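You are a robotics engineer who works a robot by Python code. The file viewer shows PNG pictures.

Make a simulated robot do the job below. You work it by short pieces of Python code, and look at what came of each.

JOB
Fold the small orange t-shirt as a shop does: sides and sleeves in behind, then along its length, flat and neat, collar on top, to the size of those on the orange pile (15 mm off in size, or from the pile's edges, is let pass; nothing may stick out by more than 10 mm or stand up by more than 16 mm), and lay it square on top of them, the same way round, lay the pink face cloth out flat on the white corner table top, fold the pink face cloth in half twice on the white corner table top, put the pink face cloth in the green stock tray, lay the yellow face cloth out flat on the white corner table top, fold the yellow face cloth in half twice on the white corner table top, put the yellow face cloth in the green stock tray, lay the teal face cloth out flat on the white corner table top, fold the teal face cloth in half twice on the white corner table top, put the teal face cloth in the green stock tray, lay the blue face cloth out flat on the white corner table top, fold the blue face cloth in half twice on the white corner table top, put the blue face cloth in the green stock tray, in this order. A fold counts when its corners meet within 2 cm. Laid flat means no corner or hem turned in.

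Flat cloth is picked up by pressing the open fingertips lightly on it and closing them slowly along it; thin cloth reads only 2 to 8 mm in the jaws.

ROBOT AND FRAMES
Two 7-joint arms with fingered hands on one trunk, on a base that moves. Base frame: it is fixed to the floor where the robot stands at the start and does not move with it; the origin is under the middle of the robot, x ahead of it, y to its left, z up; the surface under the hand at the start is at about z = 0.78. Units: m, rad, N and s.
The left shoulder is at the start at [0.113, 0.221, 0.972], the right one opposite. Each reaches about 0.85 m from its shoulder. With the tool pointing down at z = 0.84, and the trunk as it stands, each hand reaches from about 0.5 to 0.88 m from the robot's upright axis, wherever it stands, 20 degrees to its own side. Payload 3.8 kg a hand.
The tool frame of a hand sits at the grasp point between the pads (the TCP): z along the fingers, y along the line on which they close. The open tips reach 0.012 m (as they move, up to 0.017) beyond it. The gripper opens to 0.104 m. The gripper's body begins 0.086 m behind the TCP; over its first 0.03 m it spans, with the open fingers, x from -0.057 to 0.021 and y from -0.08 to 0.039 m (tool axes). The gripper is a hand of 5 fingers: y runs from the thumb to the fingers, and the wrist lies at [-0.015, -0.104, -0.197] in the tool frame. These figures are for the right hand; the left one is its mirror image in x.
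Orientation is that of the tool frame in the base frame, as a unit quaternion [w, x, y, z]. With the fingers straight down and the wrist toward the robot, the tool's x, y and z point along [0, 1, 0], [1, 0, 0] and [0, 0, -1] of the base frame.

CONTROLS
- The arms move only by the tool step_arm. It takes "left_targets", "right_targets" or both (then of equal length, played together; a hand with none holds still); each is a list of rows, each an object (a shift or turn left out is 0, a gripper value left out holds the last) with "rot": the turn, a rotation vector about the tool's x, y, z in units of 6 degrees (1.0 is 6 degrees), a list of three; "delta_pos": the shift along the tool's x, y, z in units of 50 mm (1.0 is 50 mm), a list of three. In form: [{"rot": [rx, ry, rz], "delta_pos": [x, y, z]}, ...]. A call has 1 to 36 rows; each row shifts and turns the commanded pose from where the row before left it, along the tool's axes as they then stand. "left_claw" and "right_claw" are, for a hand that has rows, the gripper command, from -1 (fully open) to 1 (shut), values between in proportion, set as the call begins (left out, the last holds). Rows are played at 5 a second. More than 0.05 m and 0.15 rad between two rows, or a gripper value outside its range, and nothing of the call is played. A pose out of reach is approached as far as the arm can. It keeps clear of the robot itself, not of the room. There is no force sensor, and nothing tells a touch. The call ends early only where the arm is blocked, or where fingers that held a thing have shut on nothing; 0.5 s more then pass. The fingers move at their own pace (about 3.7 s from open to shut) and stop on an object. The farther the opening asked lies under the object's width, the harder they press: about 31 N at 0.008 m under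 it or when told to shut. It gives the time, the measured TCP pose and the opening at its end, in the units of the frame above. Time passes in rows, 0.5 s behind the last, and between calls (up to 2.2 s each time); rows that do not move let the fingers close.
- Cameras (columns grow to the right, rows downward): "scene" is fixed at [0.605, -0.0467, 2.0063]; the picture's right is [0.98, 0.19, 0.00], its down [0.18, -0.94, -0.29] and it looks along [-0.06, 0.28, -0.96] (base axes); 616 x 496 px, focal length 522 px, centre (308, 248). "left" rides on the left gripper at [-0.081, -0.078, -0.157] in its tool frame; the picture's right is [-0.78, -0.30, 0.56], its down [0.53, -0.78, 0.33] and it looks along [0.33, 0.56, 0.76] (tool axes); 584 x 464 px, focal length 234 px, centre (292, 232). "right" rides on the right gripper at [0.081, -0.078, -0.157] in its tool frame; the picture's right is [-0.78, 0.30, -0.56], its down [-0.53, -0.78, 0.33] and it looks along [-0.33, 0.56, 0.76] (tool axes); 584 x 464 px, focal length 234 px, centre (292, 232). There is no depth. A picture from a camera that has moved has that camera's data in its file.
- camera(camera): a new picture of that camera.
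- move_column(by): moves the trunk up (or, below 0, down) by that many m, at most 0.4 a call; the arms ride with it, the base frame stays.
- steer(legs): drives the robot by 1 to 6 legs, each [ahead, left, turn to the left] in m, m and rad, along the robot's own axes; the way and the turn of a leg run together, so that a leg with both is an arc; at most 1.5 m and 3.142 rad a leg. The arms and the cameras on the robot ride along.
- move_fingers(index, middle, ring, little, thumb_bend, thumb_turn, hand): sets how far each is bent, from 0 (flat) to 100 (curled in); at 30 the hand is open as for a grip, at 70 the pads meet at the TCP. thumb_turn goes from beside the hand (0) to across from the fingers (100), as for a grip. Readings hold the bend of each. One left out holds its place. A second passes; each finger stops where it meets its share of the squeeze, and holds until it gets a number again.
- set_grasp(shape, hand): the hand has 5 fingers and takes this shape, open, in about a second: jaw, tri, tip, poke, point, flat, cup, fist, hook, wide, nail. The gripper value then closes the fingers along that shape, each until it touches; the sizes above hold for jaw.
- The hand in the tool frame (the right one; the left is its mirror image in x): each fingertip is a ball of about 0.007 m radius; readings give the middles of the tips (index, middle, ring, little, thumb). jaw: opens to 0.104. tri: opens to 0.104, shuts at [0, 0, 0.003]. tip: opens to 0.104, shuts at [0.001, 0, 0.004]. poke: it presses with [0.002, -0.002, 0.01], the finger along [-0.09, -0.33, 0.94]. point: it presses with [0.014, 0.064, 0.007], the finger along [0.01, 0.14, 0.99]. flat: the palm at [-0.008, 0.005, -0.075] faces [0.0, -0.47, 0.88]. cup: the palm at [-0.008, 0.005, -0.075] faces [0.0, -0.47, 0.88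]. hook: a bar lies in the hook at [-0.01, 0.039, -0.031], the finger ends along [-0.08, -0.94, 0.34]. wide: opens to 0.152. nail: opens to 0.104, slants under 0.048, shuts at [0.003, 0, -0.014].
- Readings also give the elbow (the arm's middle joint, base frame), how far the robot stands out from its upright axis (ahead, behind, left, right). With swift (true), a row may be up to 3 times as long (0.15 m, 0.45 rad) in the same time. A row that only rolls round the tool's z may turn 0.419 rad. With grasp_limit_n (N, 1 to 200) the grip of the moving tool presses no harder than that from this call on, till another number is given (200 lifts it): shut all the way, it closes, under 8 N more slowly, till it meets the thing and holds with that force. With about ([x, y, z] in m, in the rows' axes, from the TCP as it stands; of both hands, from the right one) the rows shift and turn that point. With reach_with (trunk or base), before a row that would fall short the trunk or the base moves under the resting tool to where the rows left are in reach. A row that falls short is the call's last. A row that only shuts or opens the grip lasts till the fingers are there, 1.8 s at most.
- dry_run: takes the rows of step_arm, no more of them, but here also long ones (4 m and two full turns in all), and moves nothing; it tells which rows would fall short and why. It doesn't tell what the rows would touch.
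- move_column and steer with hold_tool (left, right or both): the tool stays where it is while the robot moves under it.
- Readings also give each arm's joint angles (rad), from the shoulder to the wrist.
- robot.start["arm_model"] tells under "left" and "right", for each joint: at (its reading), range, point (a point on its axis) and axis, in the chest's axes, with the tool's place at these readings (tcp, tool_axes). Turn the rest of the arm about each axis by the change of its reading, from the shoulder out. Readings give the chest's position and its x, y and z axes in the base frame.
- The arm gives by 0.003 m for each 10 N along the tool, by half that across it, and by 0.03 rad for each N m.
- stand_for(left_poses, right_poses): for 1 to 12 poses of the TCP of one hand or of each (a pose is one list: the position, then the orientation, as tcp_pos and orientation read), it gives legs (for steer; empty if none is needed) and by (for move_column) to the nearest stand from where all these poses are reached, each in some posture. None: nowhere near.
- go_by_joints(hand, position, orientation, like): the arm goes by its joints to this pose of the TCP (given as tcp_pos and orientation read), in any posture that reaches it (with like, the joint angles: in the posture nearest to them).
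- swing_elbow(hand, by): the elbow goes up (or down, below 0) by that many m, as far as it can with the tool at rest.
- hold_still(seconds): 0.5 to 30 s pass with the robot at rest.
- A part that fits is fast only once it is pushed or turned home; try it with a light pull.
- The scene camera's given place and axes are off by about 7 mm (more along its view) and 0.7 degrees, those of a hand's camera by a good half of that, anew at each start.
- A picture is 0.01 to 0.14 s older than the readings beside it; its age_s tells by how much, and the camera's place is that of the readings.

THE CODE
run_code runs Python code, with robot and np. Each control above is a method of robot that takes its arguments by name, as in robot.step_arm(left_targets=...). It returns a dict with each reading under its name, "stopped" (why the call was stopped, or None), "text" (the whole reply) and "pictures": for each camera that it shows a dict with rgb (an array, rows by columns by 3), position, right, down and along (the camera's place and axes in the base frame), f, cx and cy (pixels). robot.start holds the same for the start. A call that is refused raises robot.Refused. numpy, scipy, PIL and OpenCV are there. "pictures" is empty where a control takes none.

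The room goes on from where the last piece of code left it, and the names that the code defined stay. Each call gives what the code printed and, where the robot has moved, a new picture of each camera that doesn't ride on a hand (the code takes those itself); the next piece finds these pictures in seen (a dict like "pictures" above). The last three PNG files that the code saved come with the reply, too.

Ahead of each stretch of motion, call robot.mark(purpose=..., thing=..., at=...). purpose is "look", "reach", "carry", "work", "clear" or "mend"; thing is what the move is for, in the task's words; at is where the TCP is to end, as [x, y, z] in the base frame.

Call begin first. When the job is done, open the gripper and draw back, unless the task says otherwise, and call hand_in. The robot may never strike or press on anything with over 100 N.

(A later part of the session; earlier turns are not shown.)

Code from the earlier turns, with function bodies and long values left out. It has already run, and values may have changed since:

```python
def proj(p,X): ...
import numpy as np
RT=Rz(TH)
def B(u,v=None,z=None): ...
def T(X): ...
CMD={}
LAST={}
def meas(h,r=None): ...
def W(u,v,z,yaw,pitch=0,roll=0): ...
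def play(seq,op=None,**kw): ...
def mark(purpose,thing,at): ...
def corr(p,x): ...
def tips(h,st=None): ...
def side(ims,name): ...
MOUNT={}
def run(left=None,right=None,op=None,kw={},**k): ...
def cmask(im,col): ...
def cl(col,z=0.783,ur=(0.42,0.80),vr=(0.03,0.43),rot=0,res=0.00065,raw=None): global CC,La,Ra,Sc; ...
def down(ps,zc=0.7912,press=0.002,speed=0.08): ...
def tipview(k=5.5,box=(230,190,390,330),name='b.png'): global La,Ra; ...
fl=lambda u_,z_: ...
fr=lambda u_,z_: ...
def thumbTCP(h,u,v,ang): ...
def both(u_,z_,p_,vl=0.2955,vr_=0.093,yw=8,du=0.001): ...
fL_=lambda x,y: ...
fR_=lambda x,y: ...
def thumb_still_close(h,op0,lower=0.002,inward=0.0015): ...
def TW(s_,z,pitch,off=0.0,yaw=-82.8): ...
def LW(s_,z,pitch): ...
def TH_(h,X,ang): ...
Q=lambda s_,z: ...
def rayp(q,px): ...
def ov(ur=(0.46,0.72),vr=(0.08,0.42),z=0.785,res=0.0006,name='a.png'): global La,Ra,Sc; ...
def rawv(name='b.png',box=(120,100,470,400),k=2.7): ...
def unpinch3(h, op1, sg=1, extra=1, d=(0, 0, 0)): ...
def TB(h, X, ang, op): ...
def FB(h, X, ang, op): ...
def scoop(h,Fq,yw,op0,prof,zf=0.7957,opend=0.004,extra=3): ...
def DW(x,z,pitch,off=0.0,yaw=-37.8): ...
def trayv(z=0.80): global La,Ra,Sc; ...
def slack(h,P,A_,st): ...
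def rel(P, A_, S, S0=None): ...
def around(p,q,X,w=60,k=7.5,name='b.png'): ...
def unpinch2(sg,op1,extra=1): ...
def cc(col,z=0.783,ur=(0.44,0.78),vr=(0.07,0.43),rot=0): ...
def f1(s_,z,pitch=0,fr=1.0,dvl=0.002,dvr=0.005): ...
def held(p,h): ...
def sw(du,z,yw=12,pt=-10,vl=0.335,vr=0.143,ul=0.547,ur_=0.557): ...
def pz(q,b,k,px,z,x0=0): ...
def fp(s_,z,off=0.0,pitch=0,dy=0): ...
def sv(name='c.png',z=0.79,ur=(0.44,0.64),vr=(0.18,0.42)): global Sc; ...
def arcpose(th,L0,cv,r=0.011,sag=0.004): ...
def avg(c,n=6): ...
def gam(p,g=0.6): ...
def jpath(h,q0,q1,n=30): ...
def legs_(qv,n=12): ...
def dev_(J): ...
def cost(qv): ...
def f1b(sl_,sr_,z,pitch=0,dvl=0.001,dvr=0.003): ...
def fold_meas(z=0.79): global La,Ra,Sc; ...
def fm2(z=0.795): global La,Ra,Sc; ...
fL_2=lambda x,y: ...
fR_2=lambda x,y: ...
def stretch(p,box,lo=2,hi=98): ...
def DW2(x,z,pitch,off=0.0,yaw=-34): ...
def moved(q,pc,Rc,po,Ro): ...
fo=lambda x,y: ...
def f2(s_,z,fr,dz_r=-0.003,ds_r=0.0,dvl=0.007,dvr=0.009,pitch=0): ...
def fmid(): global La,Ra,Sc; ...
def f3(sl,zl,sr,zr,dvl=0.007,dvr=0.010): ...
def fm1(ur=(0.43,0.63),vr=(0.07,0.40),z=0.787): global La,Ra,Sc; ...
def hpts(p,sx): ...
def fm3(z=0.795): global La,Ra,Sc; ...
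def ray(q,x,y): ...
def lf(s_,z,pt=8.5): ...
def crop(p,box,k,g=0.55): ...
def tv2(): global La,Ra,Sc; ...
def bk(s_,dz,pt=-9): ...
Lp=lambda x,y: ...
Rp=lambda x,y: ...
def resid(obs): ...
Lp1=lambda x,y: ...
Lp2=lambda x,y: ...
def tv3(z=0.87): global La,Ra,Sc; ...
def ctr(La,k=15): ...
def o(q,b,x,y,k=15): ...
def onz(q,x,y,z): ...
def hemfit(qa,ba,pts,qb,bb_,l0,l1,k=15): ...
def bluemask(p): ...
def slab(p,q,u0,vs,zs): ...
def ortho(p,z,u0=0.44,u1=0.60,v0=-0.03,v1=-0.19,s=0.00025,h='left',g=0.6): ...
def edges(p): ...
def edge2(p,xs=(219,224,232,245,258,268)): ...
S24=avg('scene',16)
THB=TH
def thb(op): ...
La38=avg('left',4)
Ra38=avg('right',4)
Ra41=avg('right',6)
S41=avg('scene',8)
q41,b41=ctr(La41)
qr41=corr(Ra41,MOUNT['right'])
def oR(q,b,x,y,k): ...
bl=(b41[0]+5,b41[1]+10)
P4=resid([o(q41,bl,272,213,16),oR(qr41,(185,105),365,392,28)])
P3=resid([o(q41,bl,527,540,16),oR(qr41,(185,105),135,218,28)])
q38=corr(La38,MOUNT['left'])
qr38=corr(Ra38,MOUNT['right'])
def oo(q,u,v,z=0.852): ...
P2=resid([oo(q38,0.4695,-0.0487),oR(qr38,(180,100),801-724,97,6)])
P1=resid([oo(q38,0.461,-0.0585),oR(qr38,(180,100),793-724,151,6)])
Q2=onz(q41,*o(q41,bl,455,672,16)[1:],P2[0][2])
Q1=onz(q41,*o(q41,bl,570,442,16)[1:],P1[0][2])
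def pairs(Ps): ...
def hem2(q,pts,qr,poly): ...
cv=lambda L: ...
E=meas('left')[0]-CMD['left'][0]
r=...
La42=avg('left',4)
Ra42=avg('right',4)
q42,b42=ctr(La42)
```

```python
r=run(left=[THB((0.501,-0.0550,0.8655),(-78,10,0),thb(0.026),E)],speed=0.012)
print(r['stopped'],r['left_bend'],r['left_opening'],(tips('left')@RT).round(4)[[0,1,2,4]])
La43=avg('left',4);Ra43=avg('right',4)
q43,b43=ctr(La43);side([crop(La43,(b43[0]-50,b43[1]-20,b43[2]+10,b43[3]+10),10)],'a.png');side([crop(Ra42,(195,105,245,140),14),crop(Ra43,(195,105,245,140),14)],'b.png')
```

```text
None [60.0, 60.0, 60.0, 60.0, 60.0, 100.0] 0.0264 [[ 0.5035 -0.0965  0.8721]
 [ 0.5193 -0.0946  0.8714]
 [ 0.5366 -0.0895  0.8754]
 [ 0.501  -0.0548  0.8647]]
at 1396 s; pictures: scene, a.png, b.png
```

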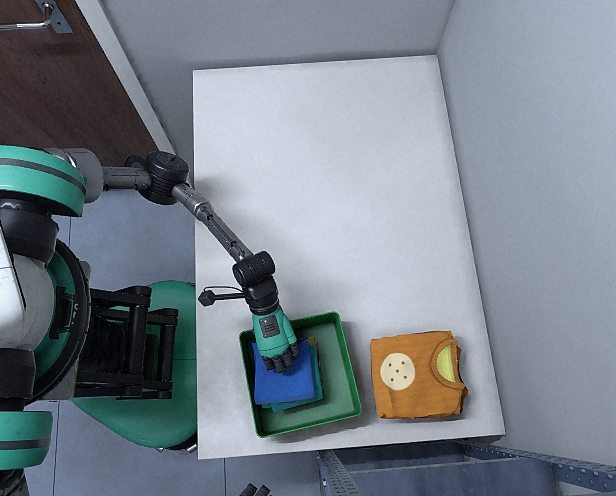

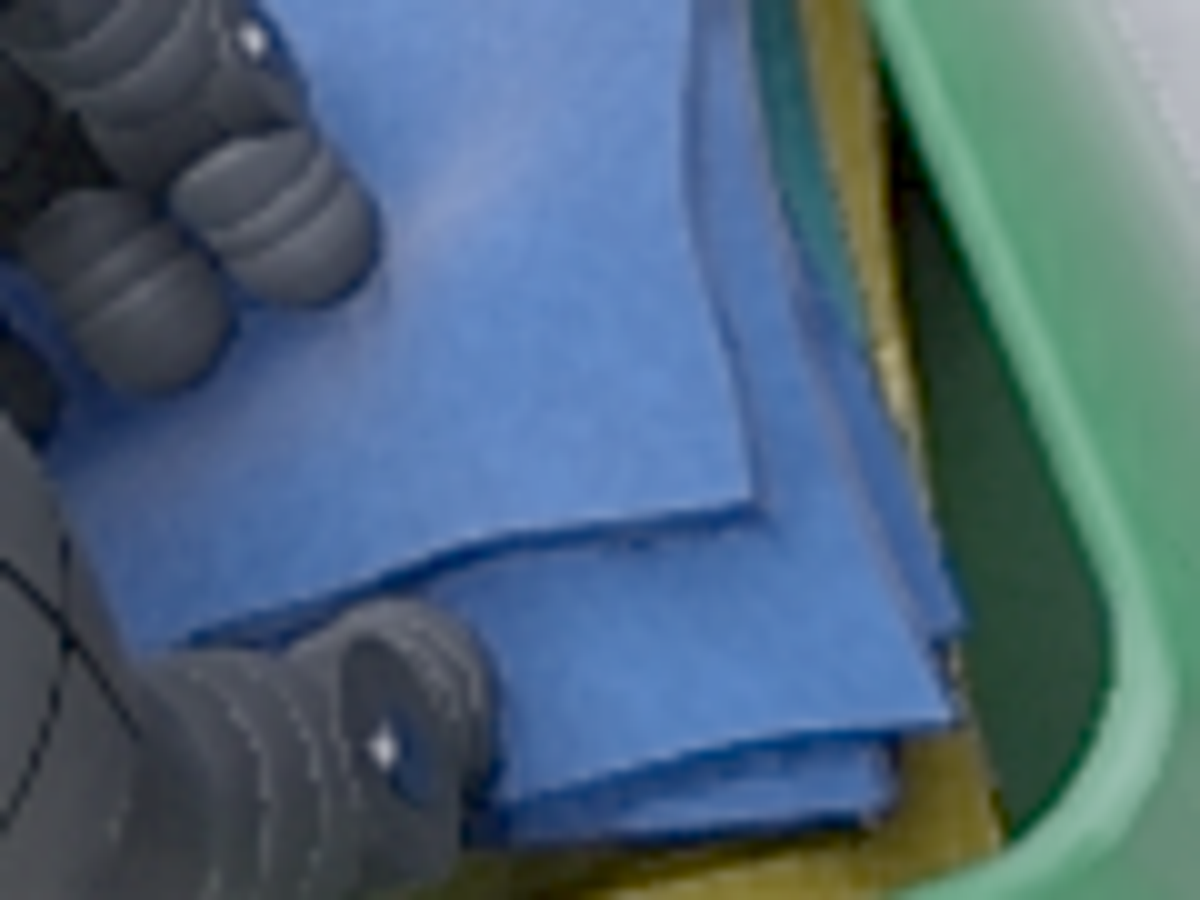

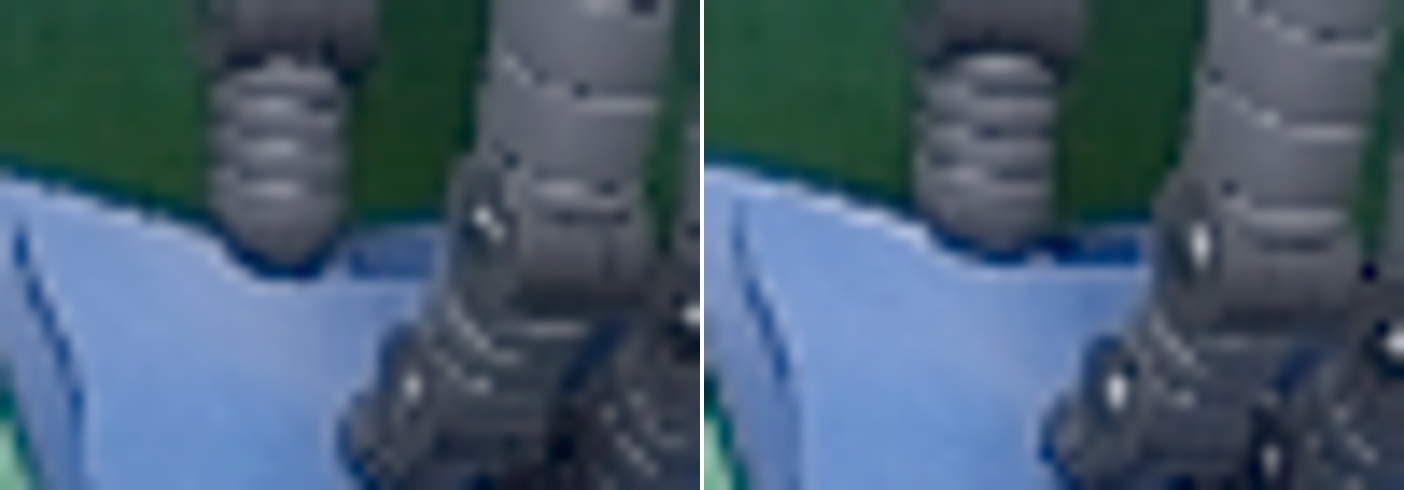

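```python
tp=tips('left')@RT;Fq=(tp[0]+tp[1])/2;print(Fq)
E=meas('left')[0]-CMD['left'][0];Tm=np.array(LAST['left_fingertips']);print(Tm[:2].mean(0))
rows=[]
for i in range(7):
    op=max(0.004,0.0264-0.0056*(i+1));d=op+0.015
    pt=float(np.interp(d,[0.019,0.025,0.030,0.036,0.0415],[4,6,9,10,10]));dz=float(np.interp(d,[0.019,0.03,0.0415],[0.003,0.001,0]))
    rows.append(THB(Fq+[0,0,dz],(-78,pt,0),(0.0025,op/2+0.0075,0.004),E))
r=play({'left':rows},{'left':0},grasp_limit_n=15)
print(r['stopped'],r['left_bend'],r['left_opening'],(tips('left')@RT).round(4)[[0,1,2,4]],T(CMD['left'][0]))
La44=avg('left',2);Ra44=avg('right',3)
q44,b44=ctr(La44);side([crop(La44,(b44[0]-80,b44[1]-60,b44[2]+20,b44[3]+20),6.5)],'a.png');side([crop(Ra41,(180,100,300,220),6),crop(Ra44,(180,100,300,220),6)],'b.png');side([ortho(La44,0.852,0.44,0.63,-0.02,-0.12,0.00018)],'c.png');print(T(np.array(q44['position'])))
```

```text
[ 0.51140017 -0.09552467  0.87176385]
[0.002   0.02115 0.00365]
None [67.0, 69.0, 72.0, 72.0, 70.0, 100.0] 0.0 [[ 0.5022 -0.0944  0.8746]
 [ 0.5192 -0.0892  0.8725]
 [ 0.5351 -0.0802  0.8784]
 [ 0.5042 -0.0757  0.8731]] [ 0.50661423 -0.08571454  0.87770867]
[ 0.40962005 -0.01138733  1.02764063]
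at 1398 s; pictures: scene, a.png, b.png, c.png
```

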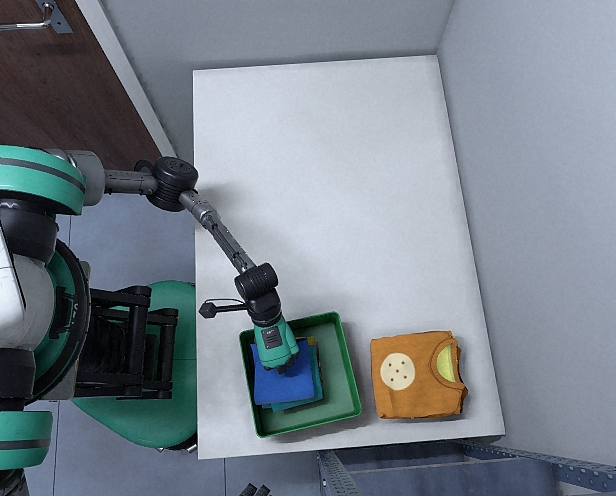

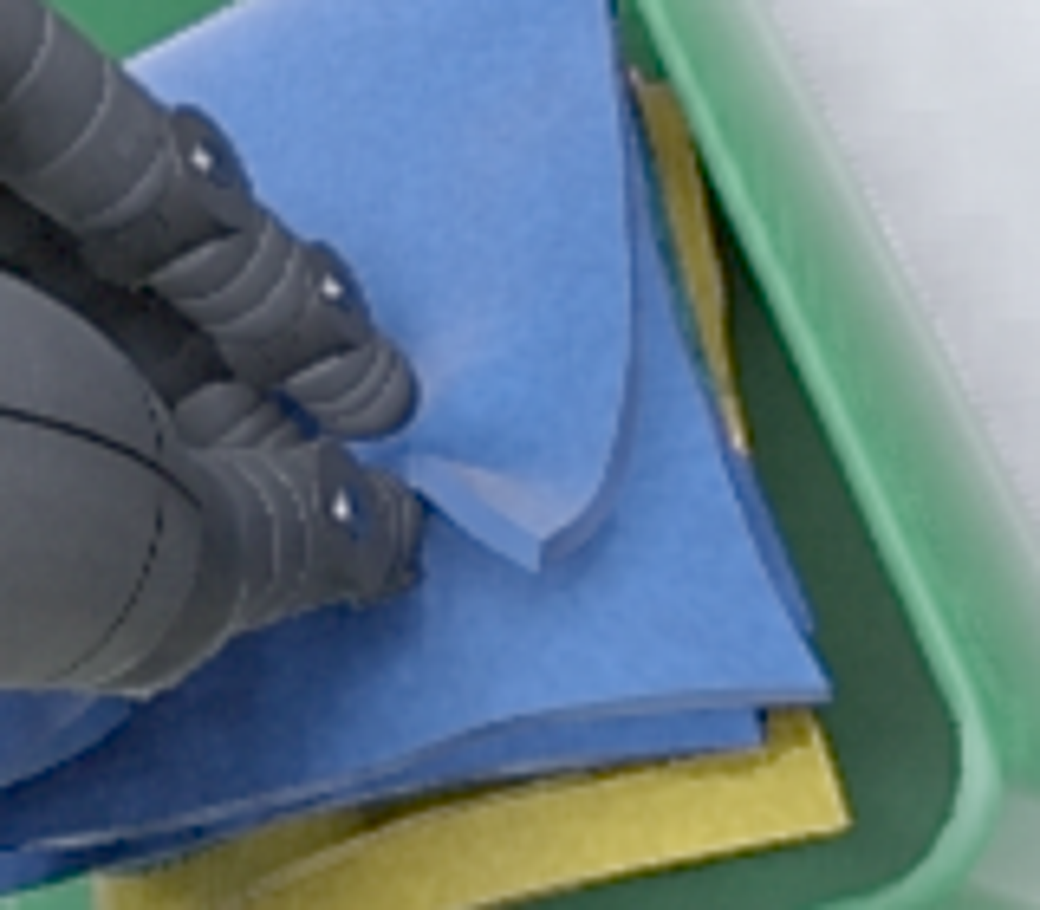

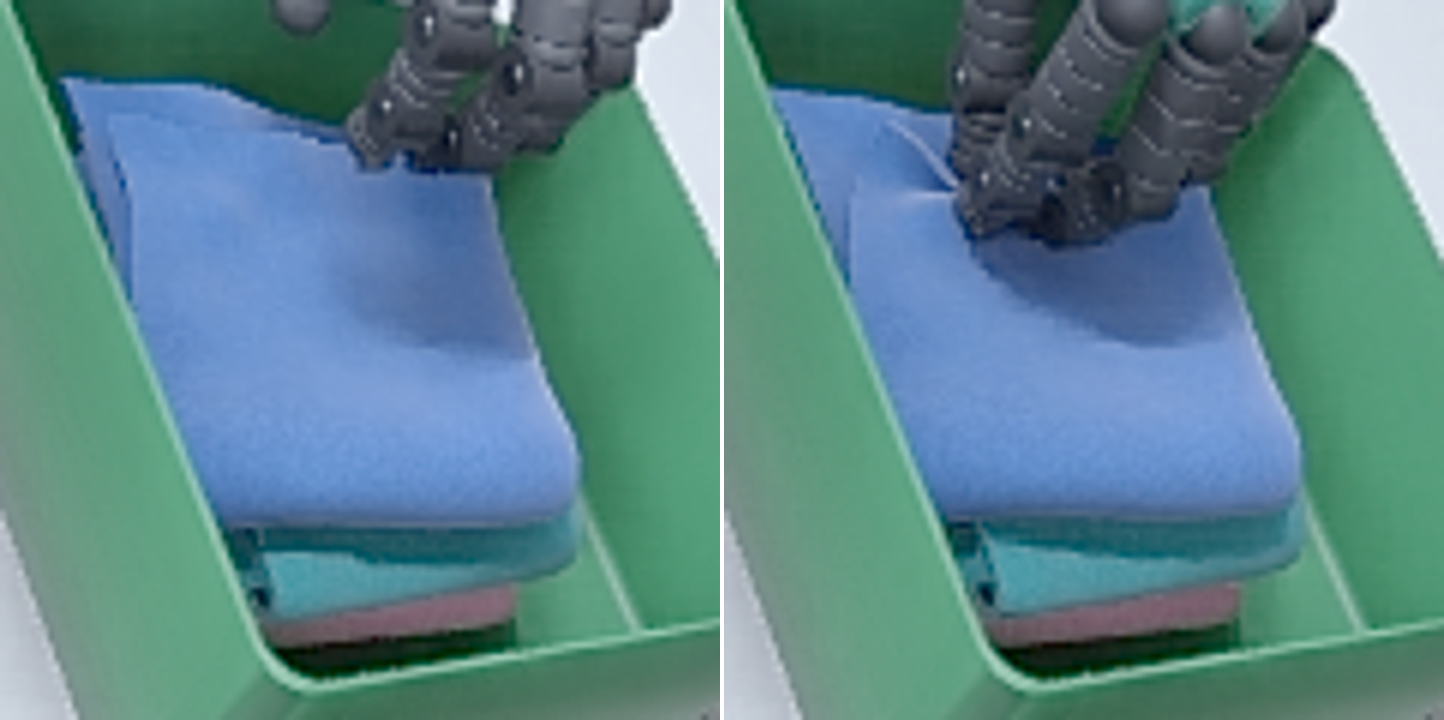

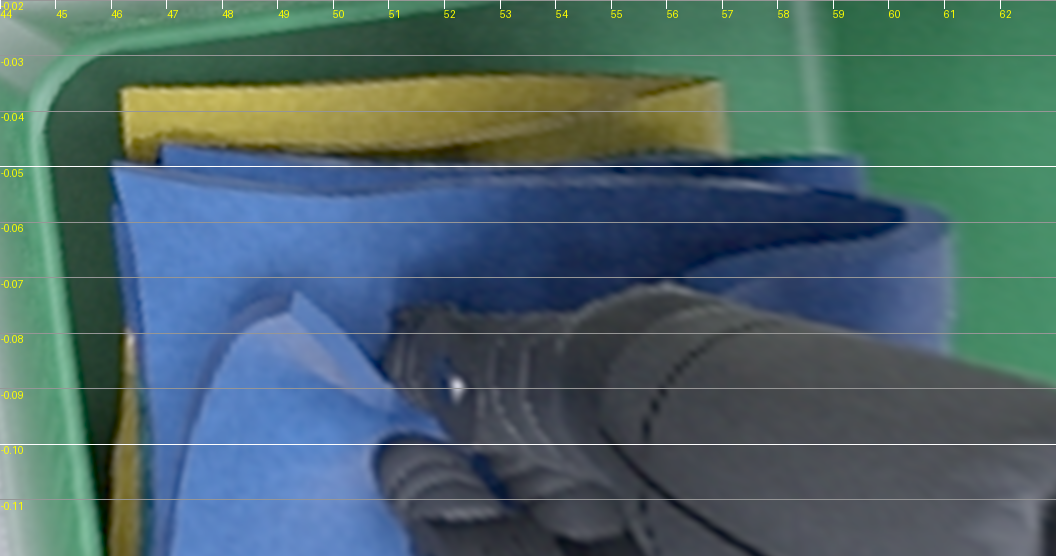

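```python
p0=T(CMD['left'][0]).copy()
r=run(left=[W(p0[0]-0.001,p0[1]+0.007,p0[2]+0.002,-78,4)],speed=0.012)
print(r['stopped'],r['left_bend'],r['left_opening'],(tips('left')@RT).round(4)[[0,1,2,4]],T(CMD['left'][0]))
La45=avg('left',4);Ra45=avg('right',4)
side([crop(Ra44,(180,100,300,220),6),crop(Ra45,(180,100,300,220),6)],'b.png');side([ortho(La44,0.858,0.44,0.56,-0.03,-0.19,0.00018),ortho(La45,0.858,0.44,0.56,-0.03,-0.19,0.00018)],'c.png')
```

```text
None [66.0, 69.0, 72.0, 72.0, 70.0, 100.0] 0.0 [[ 0.502  -0.0887  0.8747]
 [ 0.5188 -0.0828  0.8733]
 [ 0.5346 -0.0738  0.8792]
 [ 0.504  -0.0717  0.8741]] [ 0.50561423 -0.07871454  0.87970867]
at 1400 s; pictures: scene, b.png, c.png
```

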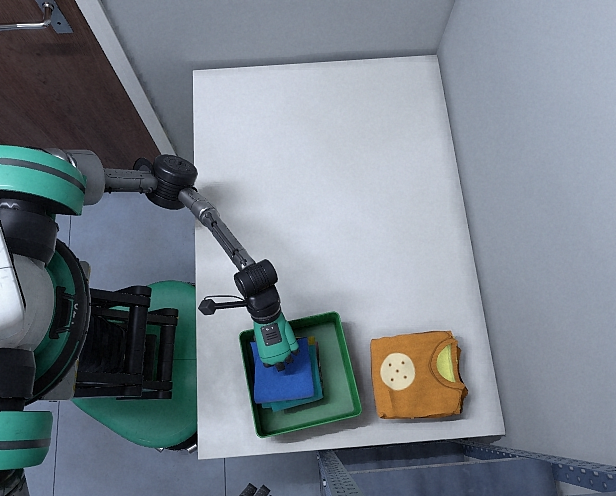

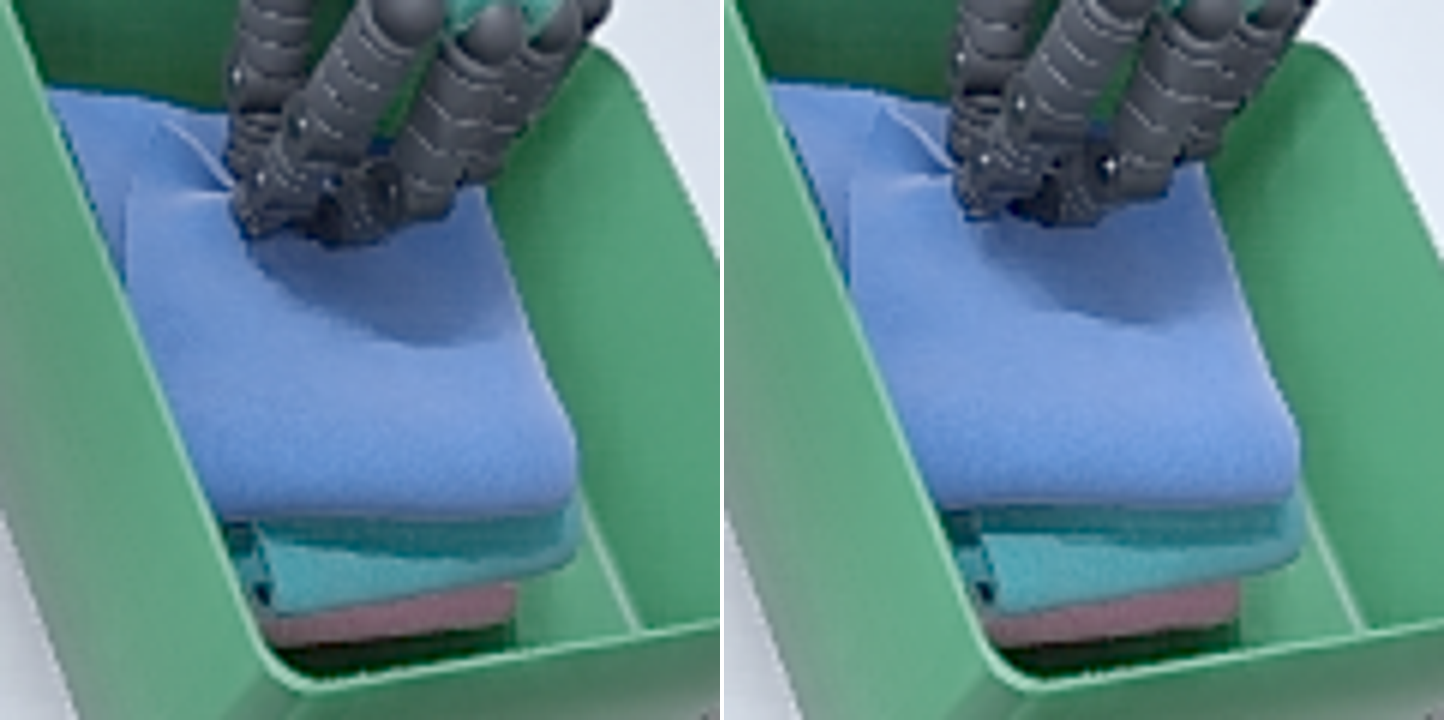

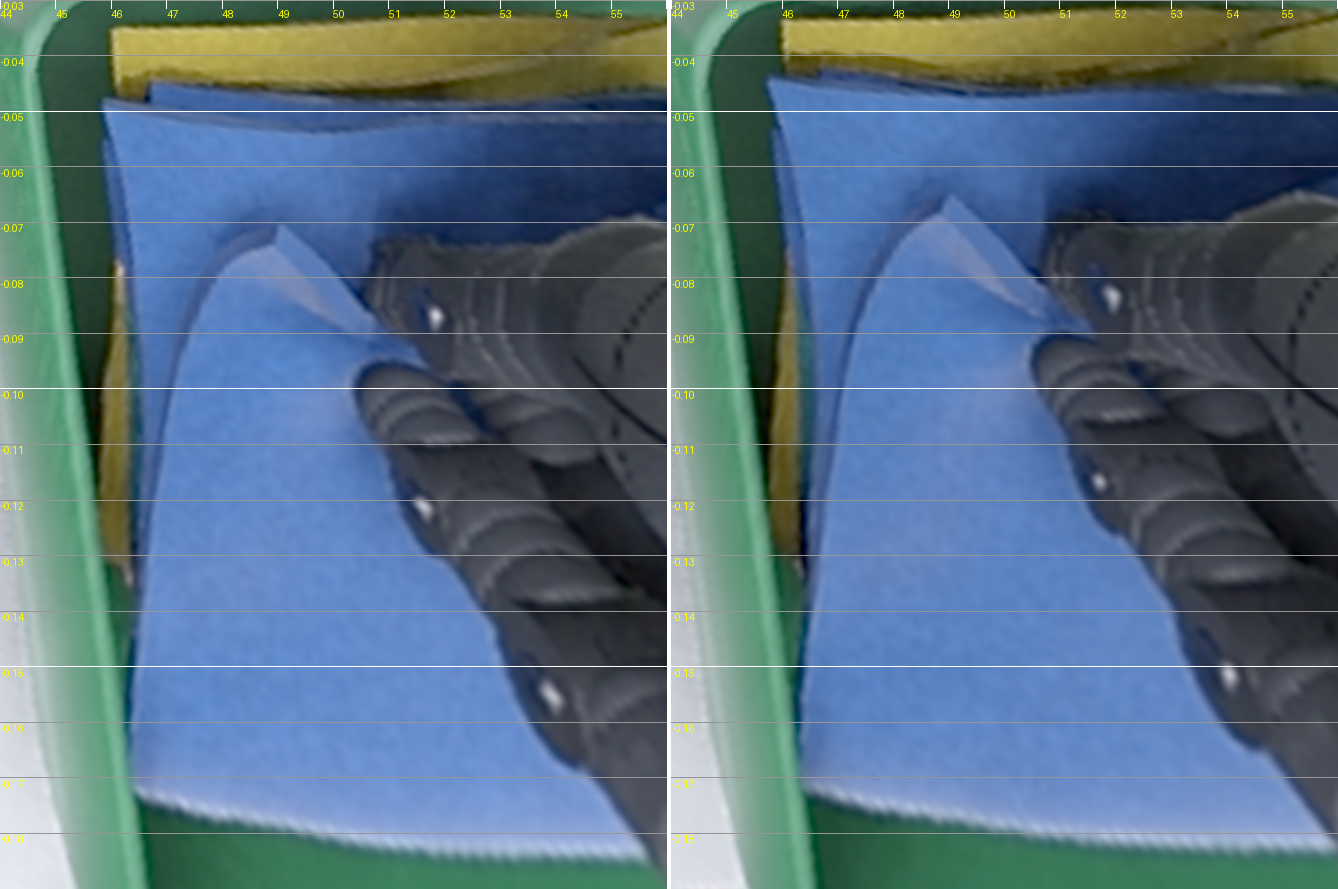

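```python
r=run(left=[W(p0[0]-0.007,p0[1]+0.0095,p0[2]+0.004,-78,4)],speed=0.012)
print(r['stopped'],r['left_bend'],r['left_opening'],(tips('left')@RT).round(4)[[0,1,2,4]],T(CMD['left'][0]))
La46=avg('left',4);Ra46=avg('right',4)
side([crop(Ra45,(180,100,300,220),6),crop(Ra46,(180,100,300,220),6)],'b.png');side([ortho(La45,0.858,0.44,0.62,-0.03,-0.10,0.00018)],'a.png');side([ortho(La46,0.858,0.44,0.62,-0.03,-0.10,0.00018)],'c.png')
```

```text
None [66.0, 69.0, 72.0, 72.0, 70.0, 100.0] 0.0 [[ 0.4957 -0.0858  0.8776]
 [ 0.5124 -0.0799  0.8762]
 [ 0.5283 -0.0709  0.8821]
 [ 0.4976 -0.0688  0.877 ]] [ 0.49961423 -0.07621454  0.88170867]
at 1401 s; pictures: scene, b.png, a.png, c.png
```

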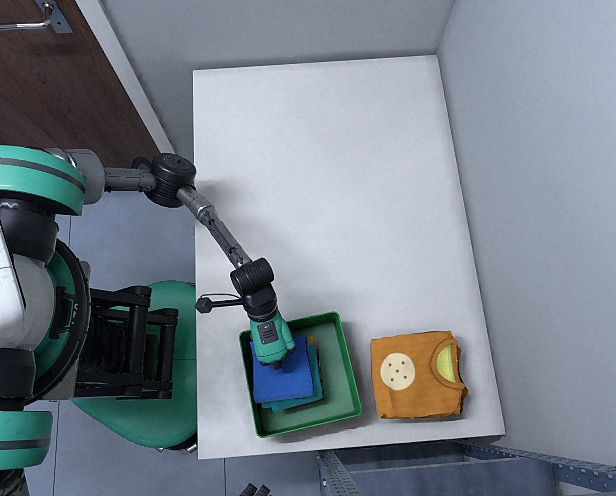

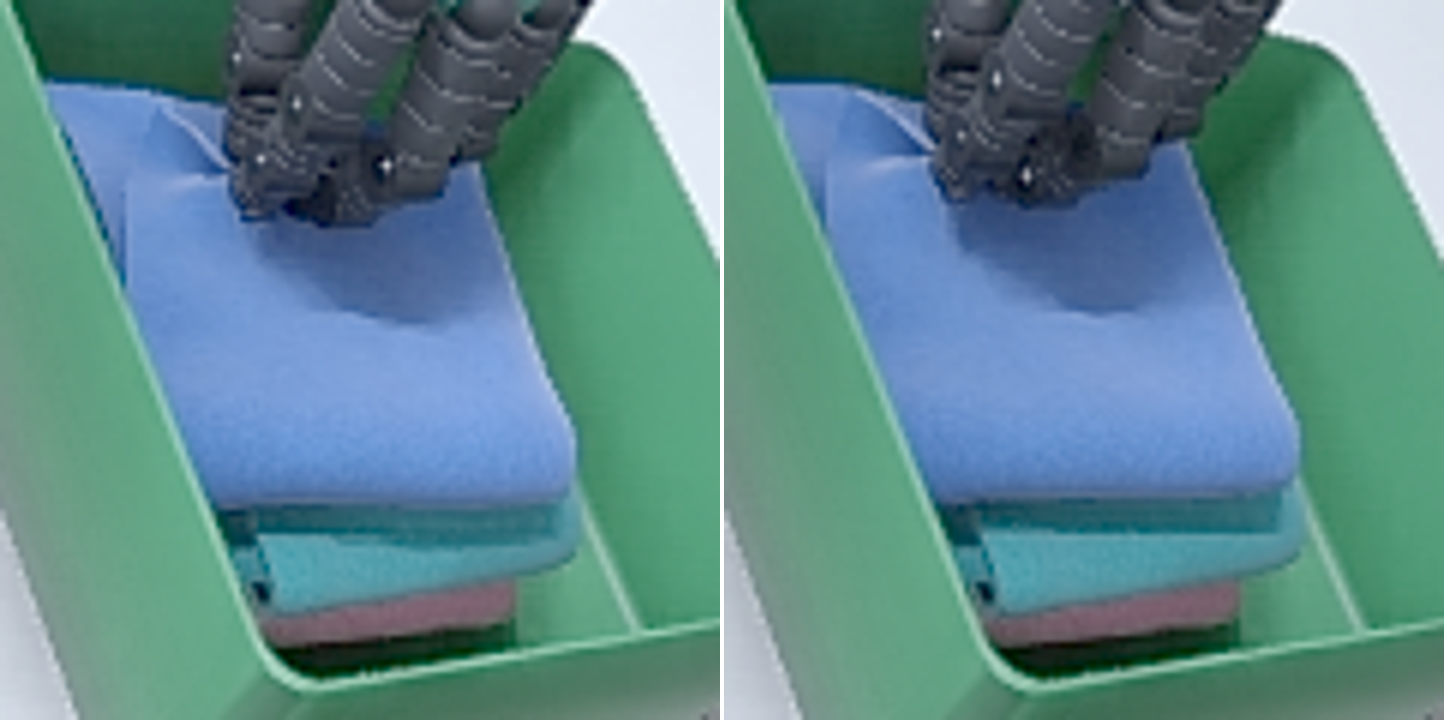

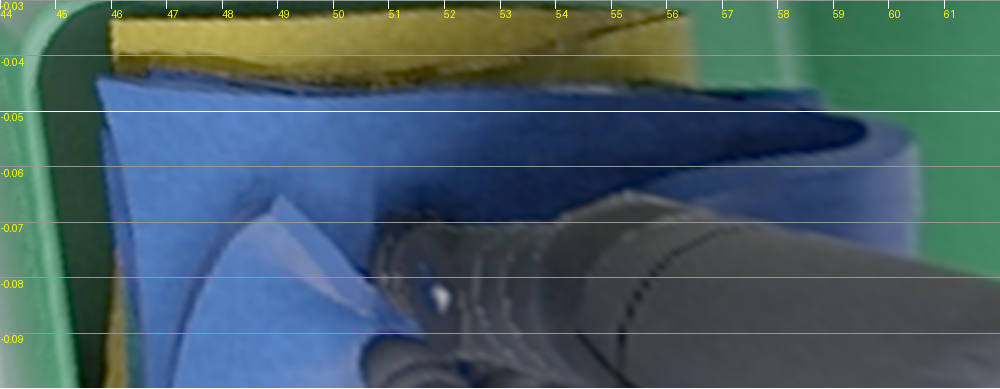

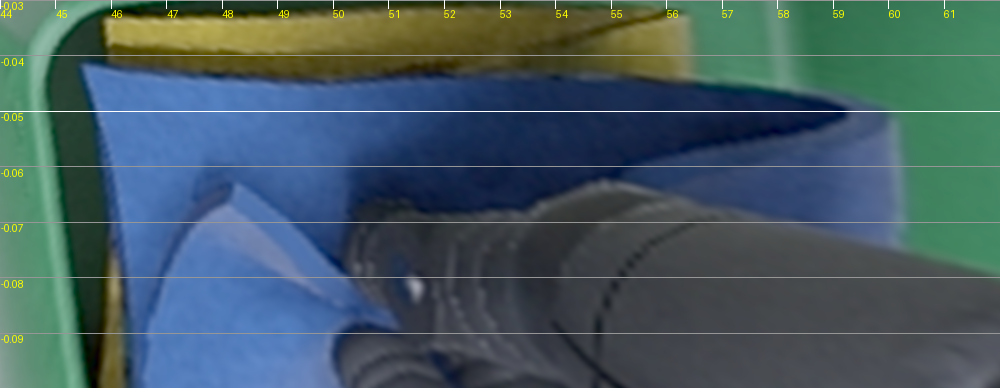

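```python
mark('clear','blue face cloth',W(0.507,-0.08,0.905,-78,10))
r=unpinch3('left',0.024,d=(0,-0.001,0.003))
p=T(CMD['left'][0]);print(p,r['left_bend'])
r=run(left=[W(p[0],p[1]+0.001,p[2]+0.010,-78,6),W(0.512,-0.080,0.905,-78,10)],speed=0.05)
La47=avg('left',6);Ra47=avg('right',6)
q47,b47=ctr(La47);side([crop(La47,(b47[0]-30,b47[1]-10,b47[2]+10,b47[3]+10),11)],'a.png')
side([crop(Ra47,(180,100,240,140),20,0.5)],'b.png');side([ortho(La47,0.858,0.44,0.62,-0.03,-0.10,0.00018)],'c.png');print(T(np.array(q47['position'])))
```

```text
[ 0.49743648 -0.06696901  0.88397623] [61.0, 61.0, 61.0, 61.0, 61.0, 100.0]
[0.41280837 0.00838668 1.04460371]
at 1403 s; pictures: scene, a.png, b.png, c.png
```

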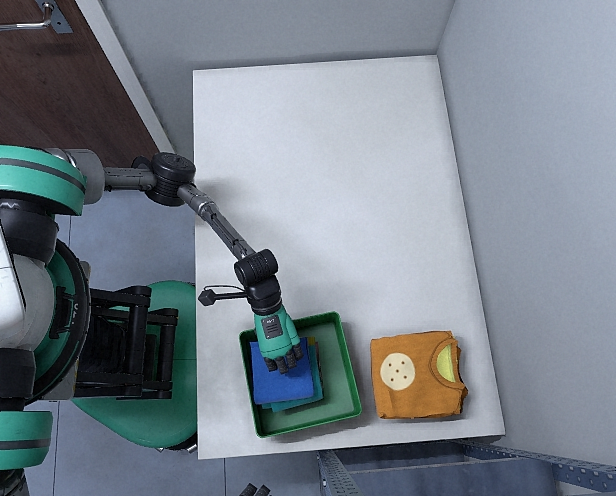

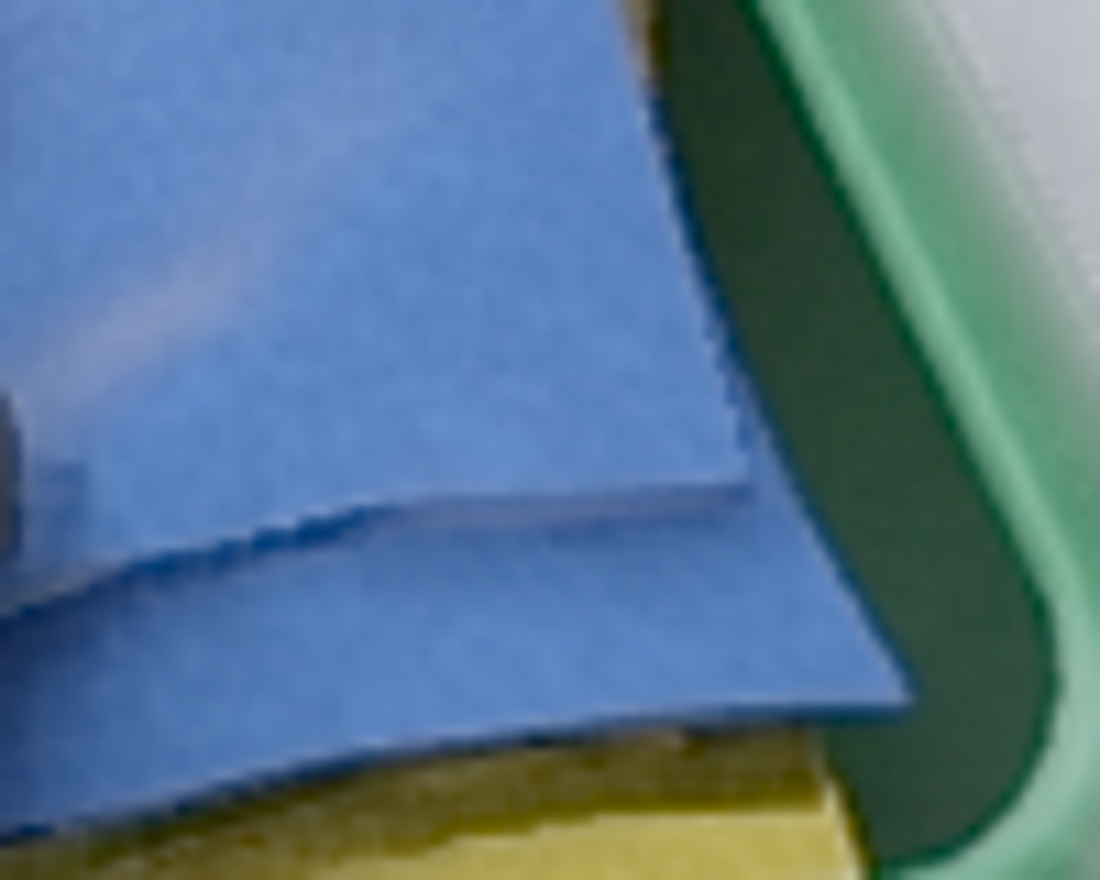

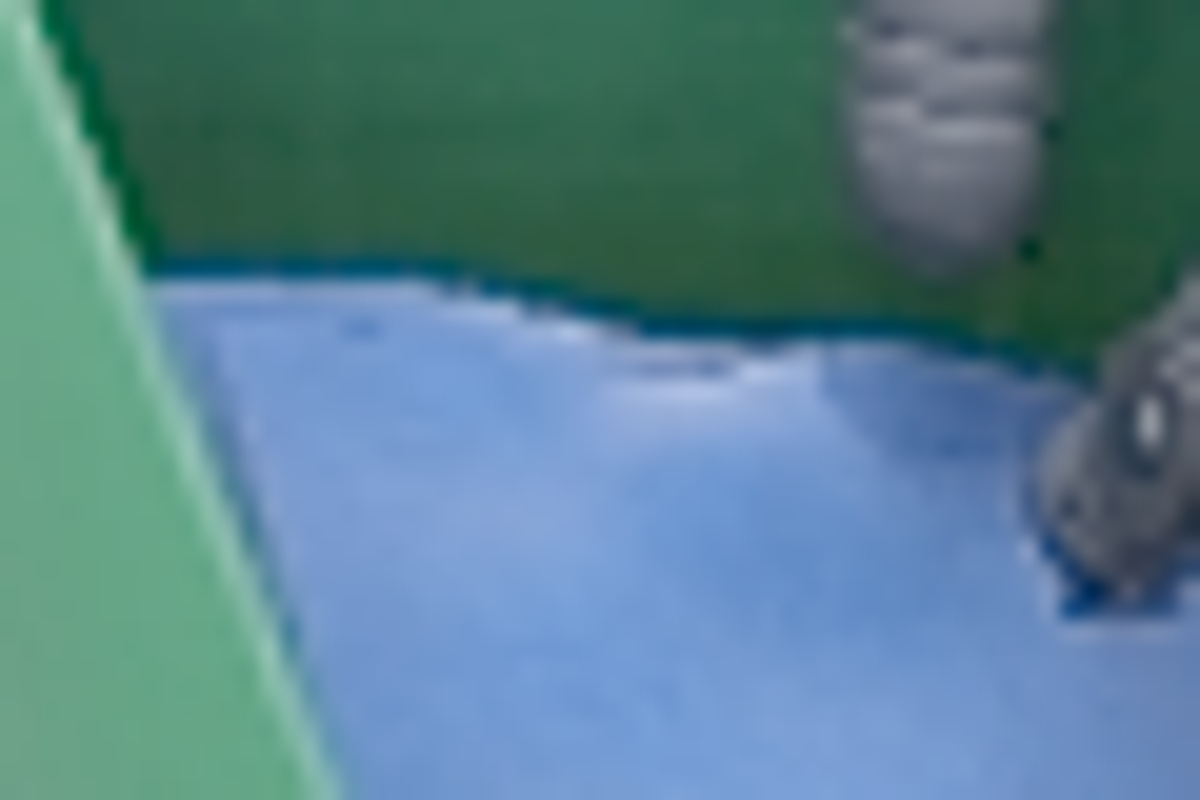

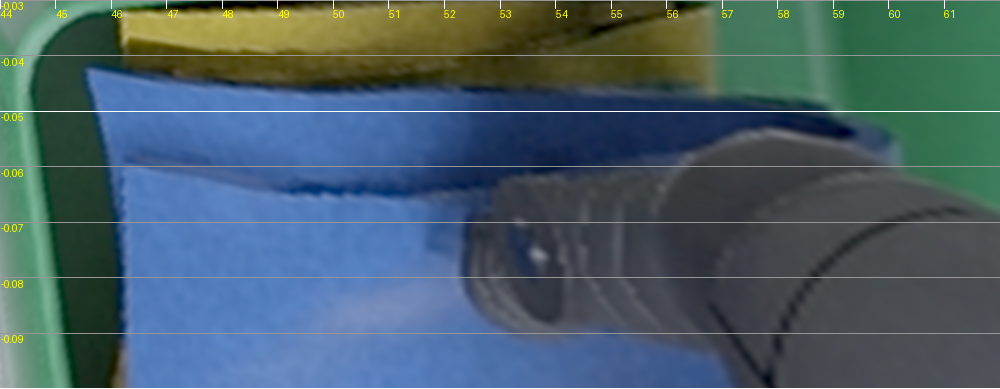

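```python
qr47=corr(Ra47,MOUNT['right']);bl=(b47[0]-30,b47[1]-10)
P4=resid([o(q47,bl,748,482,11),oR(qr47,(180,100),200,312,20)]);print(P4)
cv2=lambda L:[(180+x/20-0.5,100+y/20-0.5) for x,y in L]
c=o(q47,bl,915,698,11)
for z in (0.850,0.853,0.856,0.859):
    X=onz(q47,c[1],c[2],z);print(X.round(4),((np.array(proj(qr47,B(X)))[:2]-[3.85,1.55]-[180,100]+0.5)*20).round())
S47=avg('scene',12);side([crop(S41,(244,333,272,361),24,0.6),crop(S47,(244,333,272,361),24,0.6)],'a.png')
side([ortho(La47,0.852,0.44,0.62,-0.02,-0.19,0.00018)],'b.png')
```

```text
(array([ 0.46077529, -0.0579504 ,  0.86160531]), [0.0006120752943860821, 0.0006120752943862043])
[ 0.457  -0.0447  0.85  ] [ 92. 276.]
[ 0.4563 -0.0439  0.853 ] [ 91. 238.]
[ 0.4557 -0.0431  0.856 ] [ 89. 200.]
[ 0.455  -0.0422  0.859 ] [ 88. 162.]
at 1403 s; pictures: a.png, b.png
```

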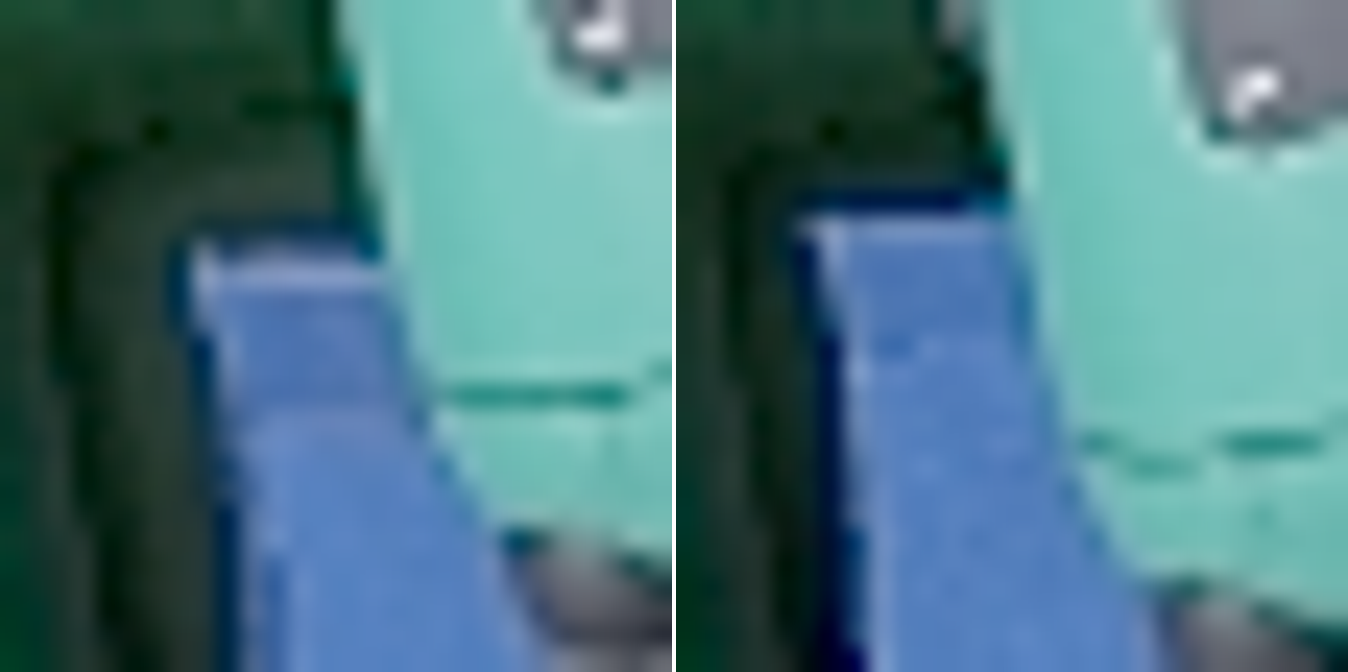

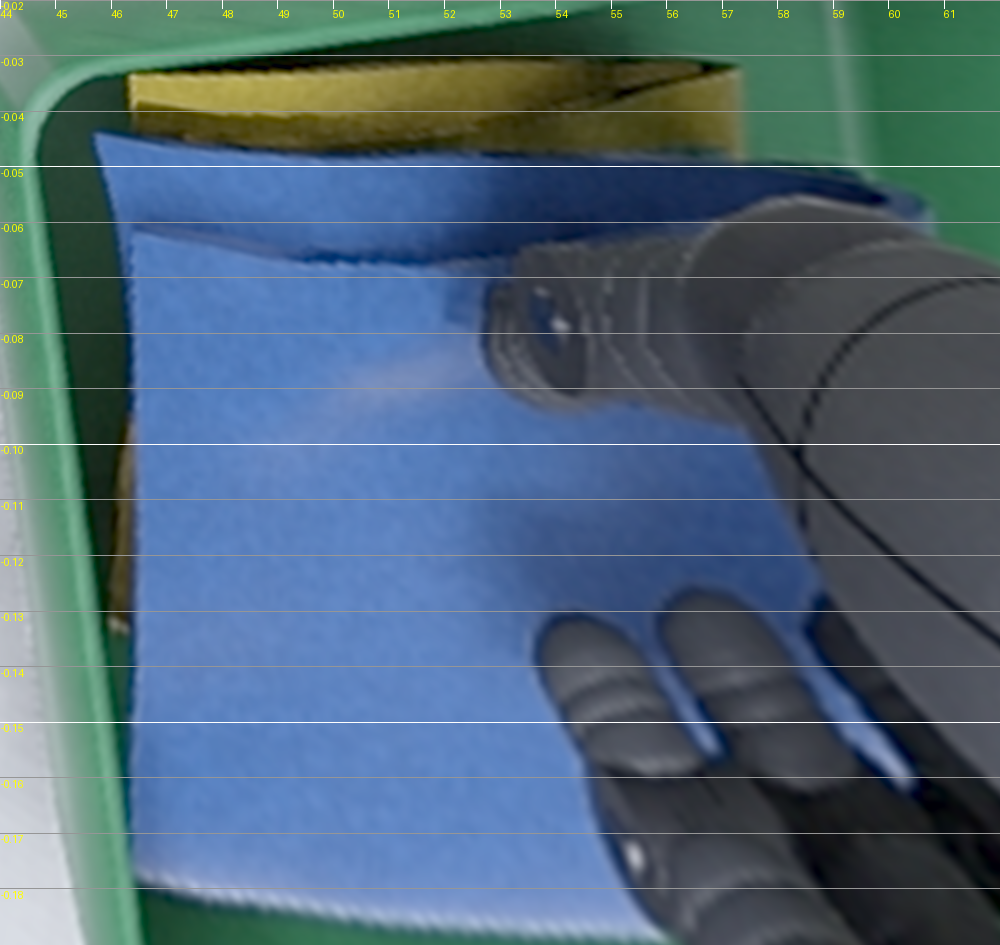

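```python
mark('clear','blue face cloth',W(0.53,0.04,0.945,-62))
r=run(left=[W(0.517,-0.06,0.935,-74,7),W(0.53,0.04,0.945,-62)],speed=0.12,op={'left':0.06})
La48=avg('left',10);q48,b48=ctr(La48);Ra48=avg('right',8);S48=avg('scene',12)
side([crop(La48,b48,15)],'a.png');side([crop(La48,(b48[0]-110,b48[1]-50,b48[2]+30,b48[3]+40),6)],'b.png');side([crop(S24,(240,325,335,420),7,0.7),crop(S48,(240,325,335,420),7,0.7)],'c.png')
```

```text
at 1405 s; pictures: scene, a.png, b.png, c.png
```

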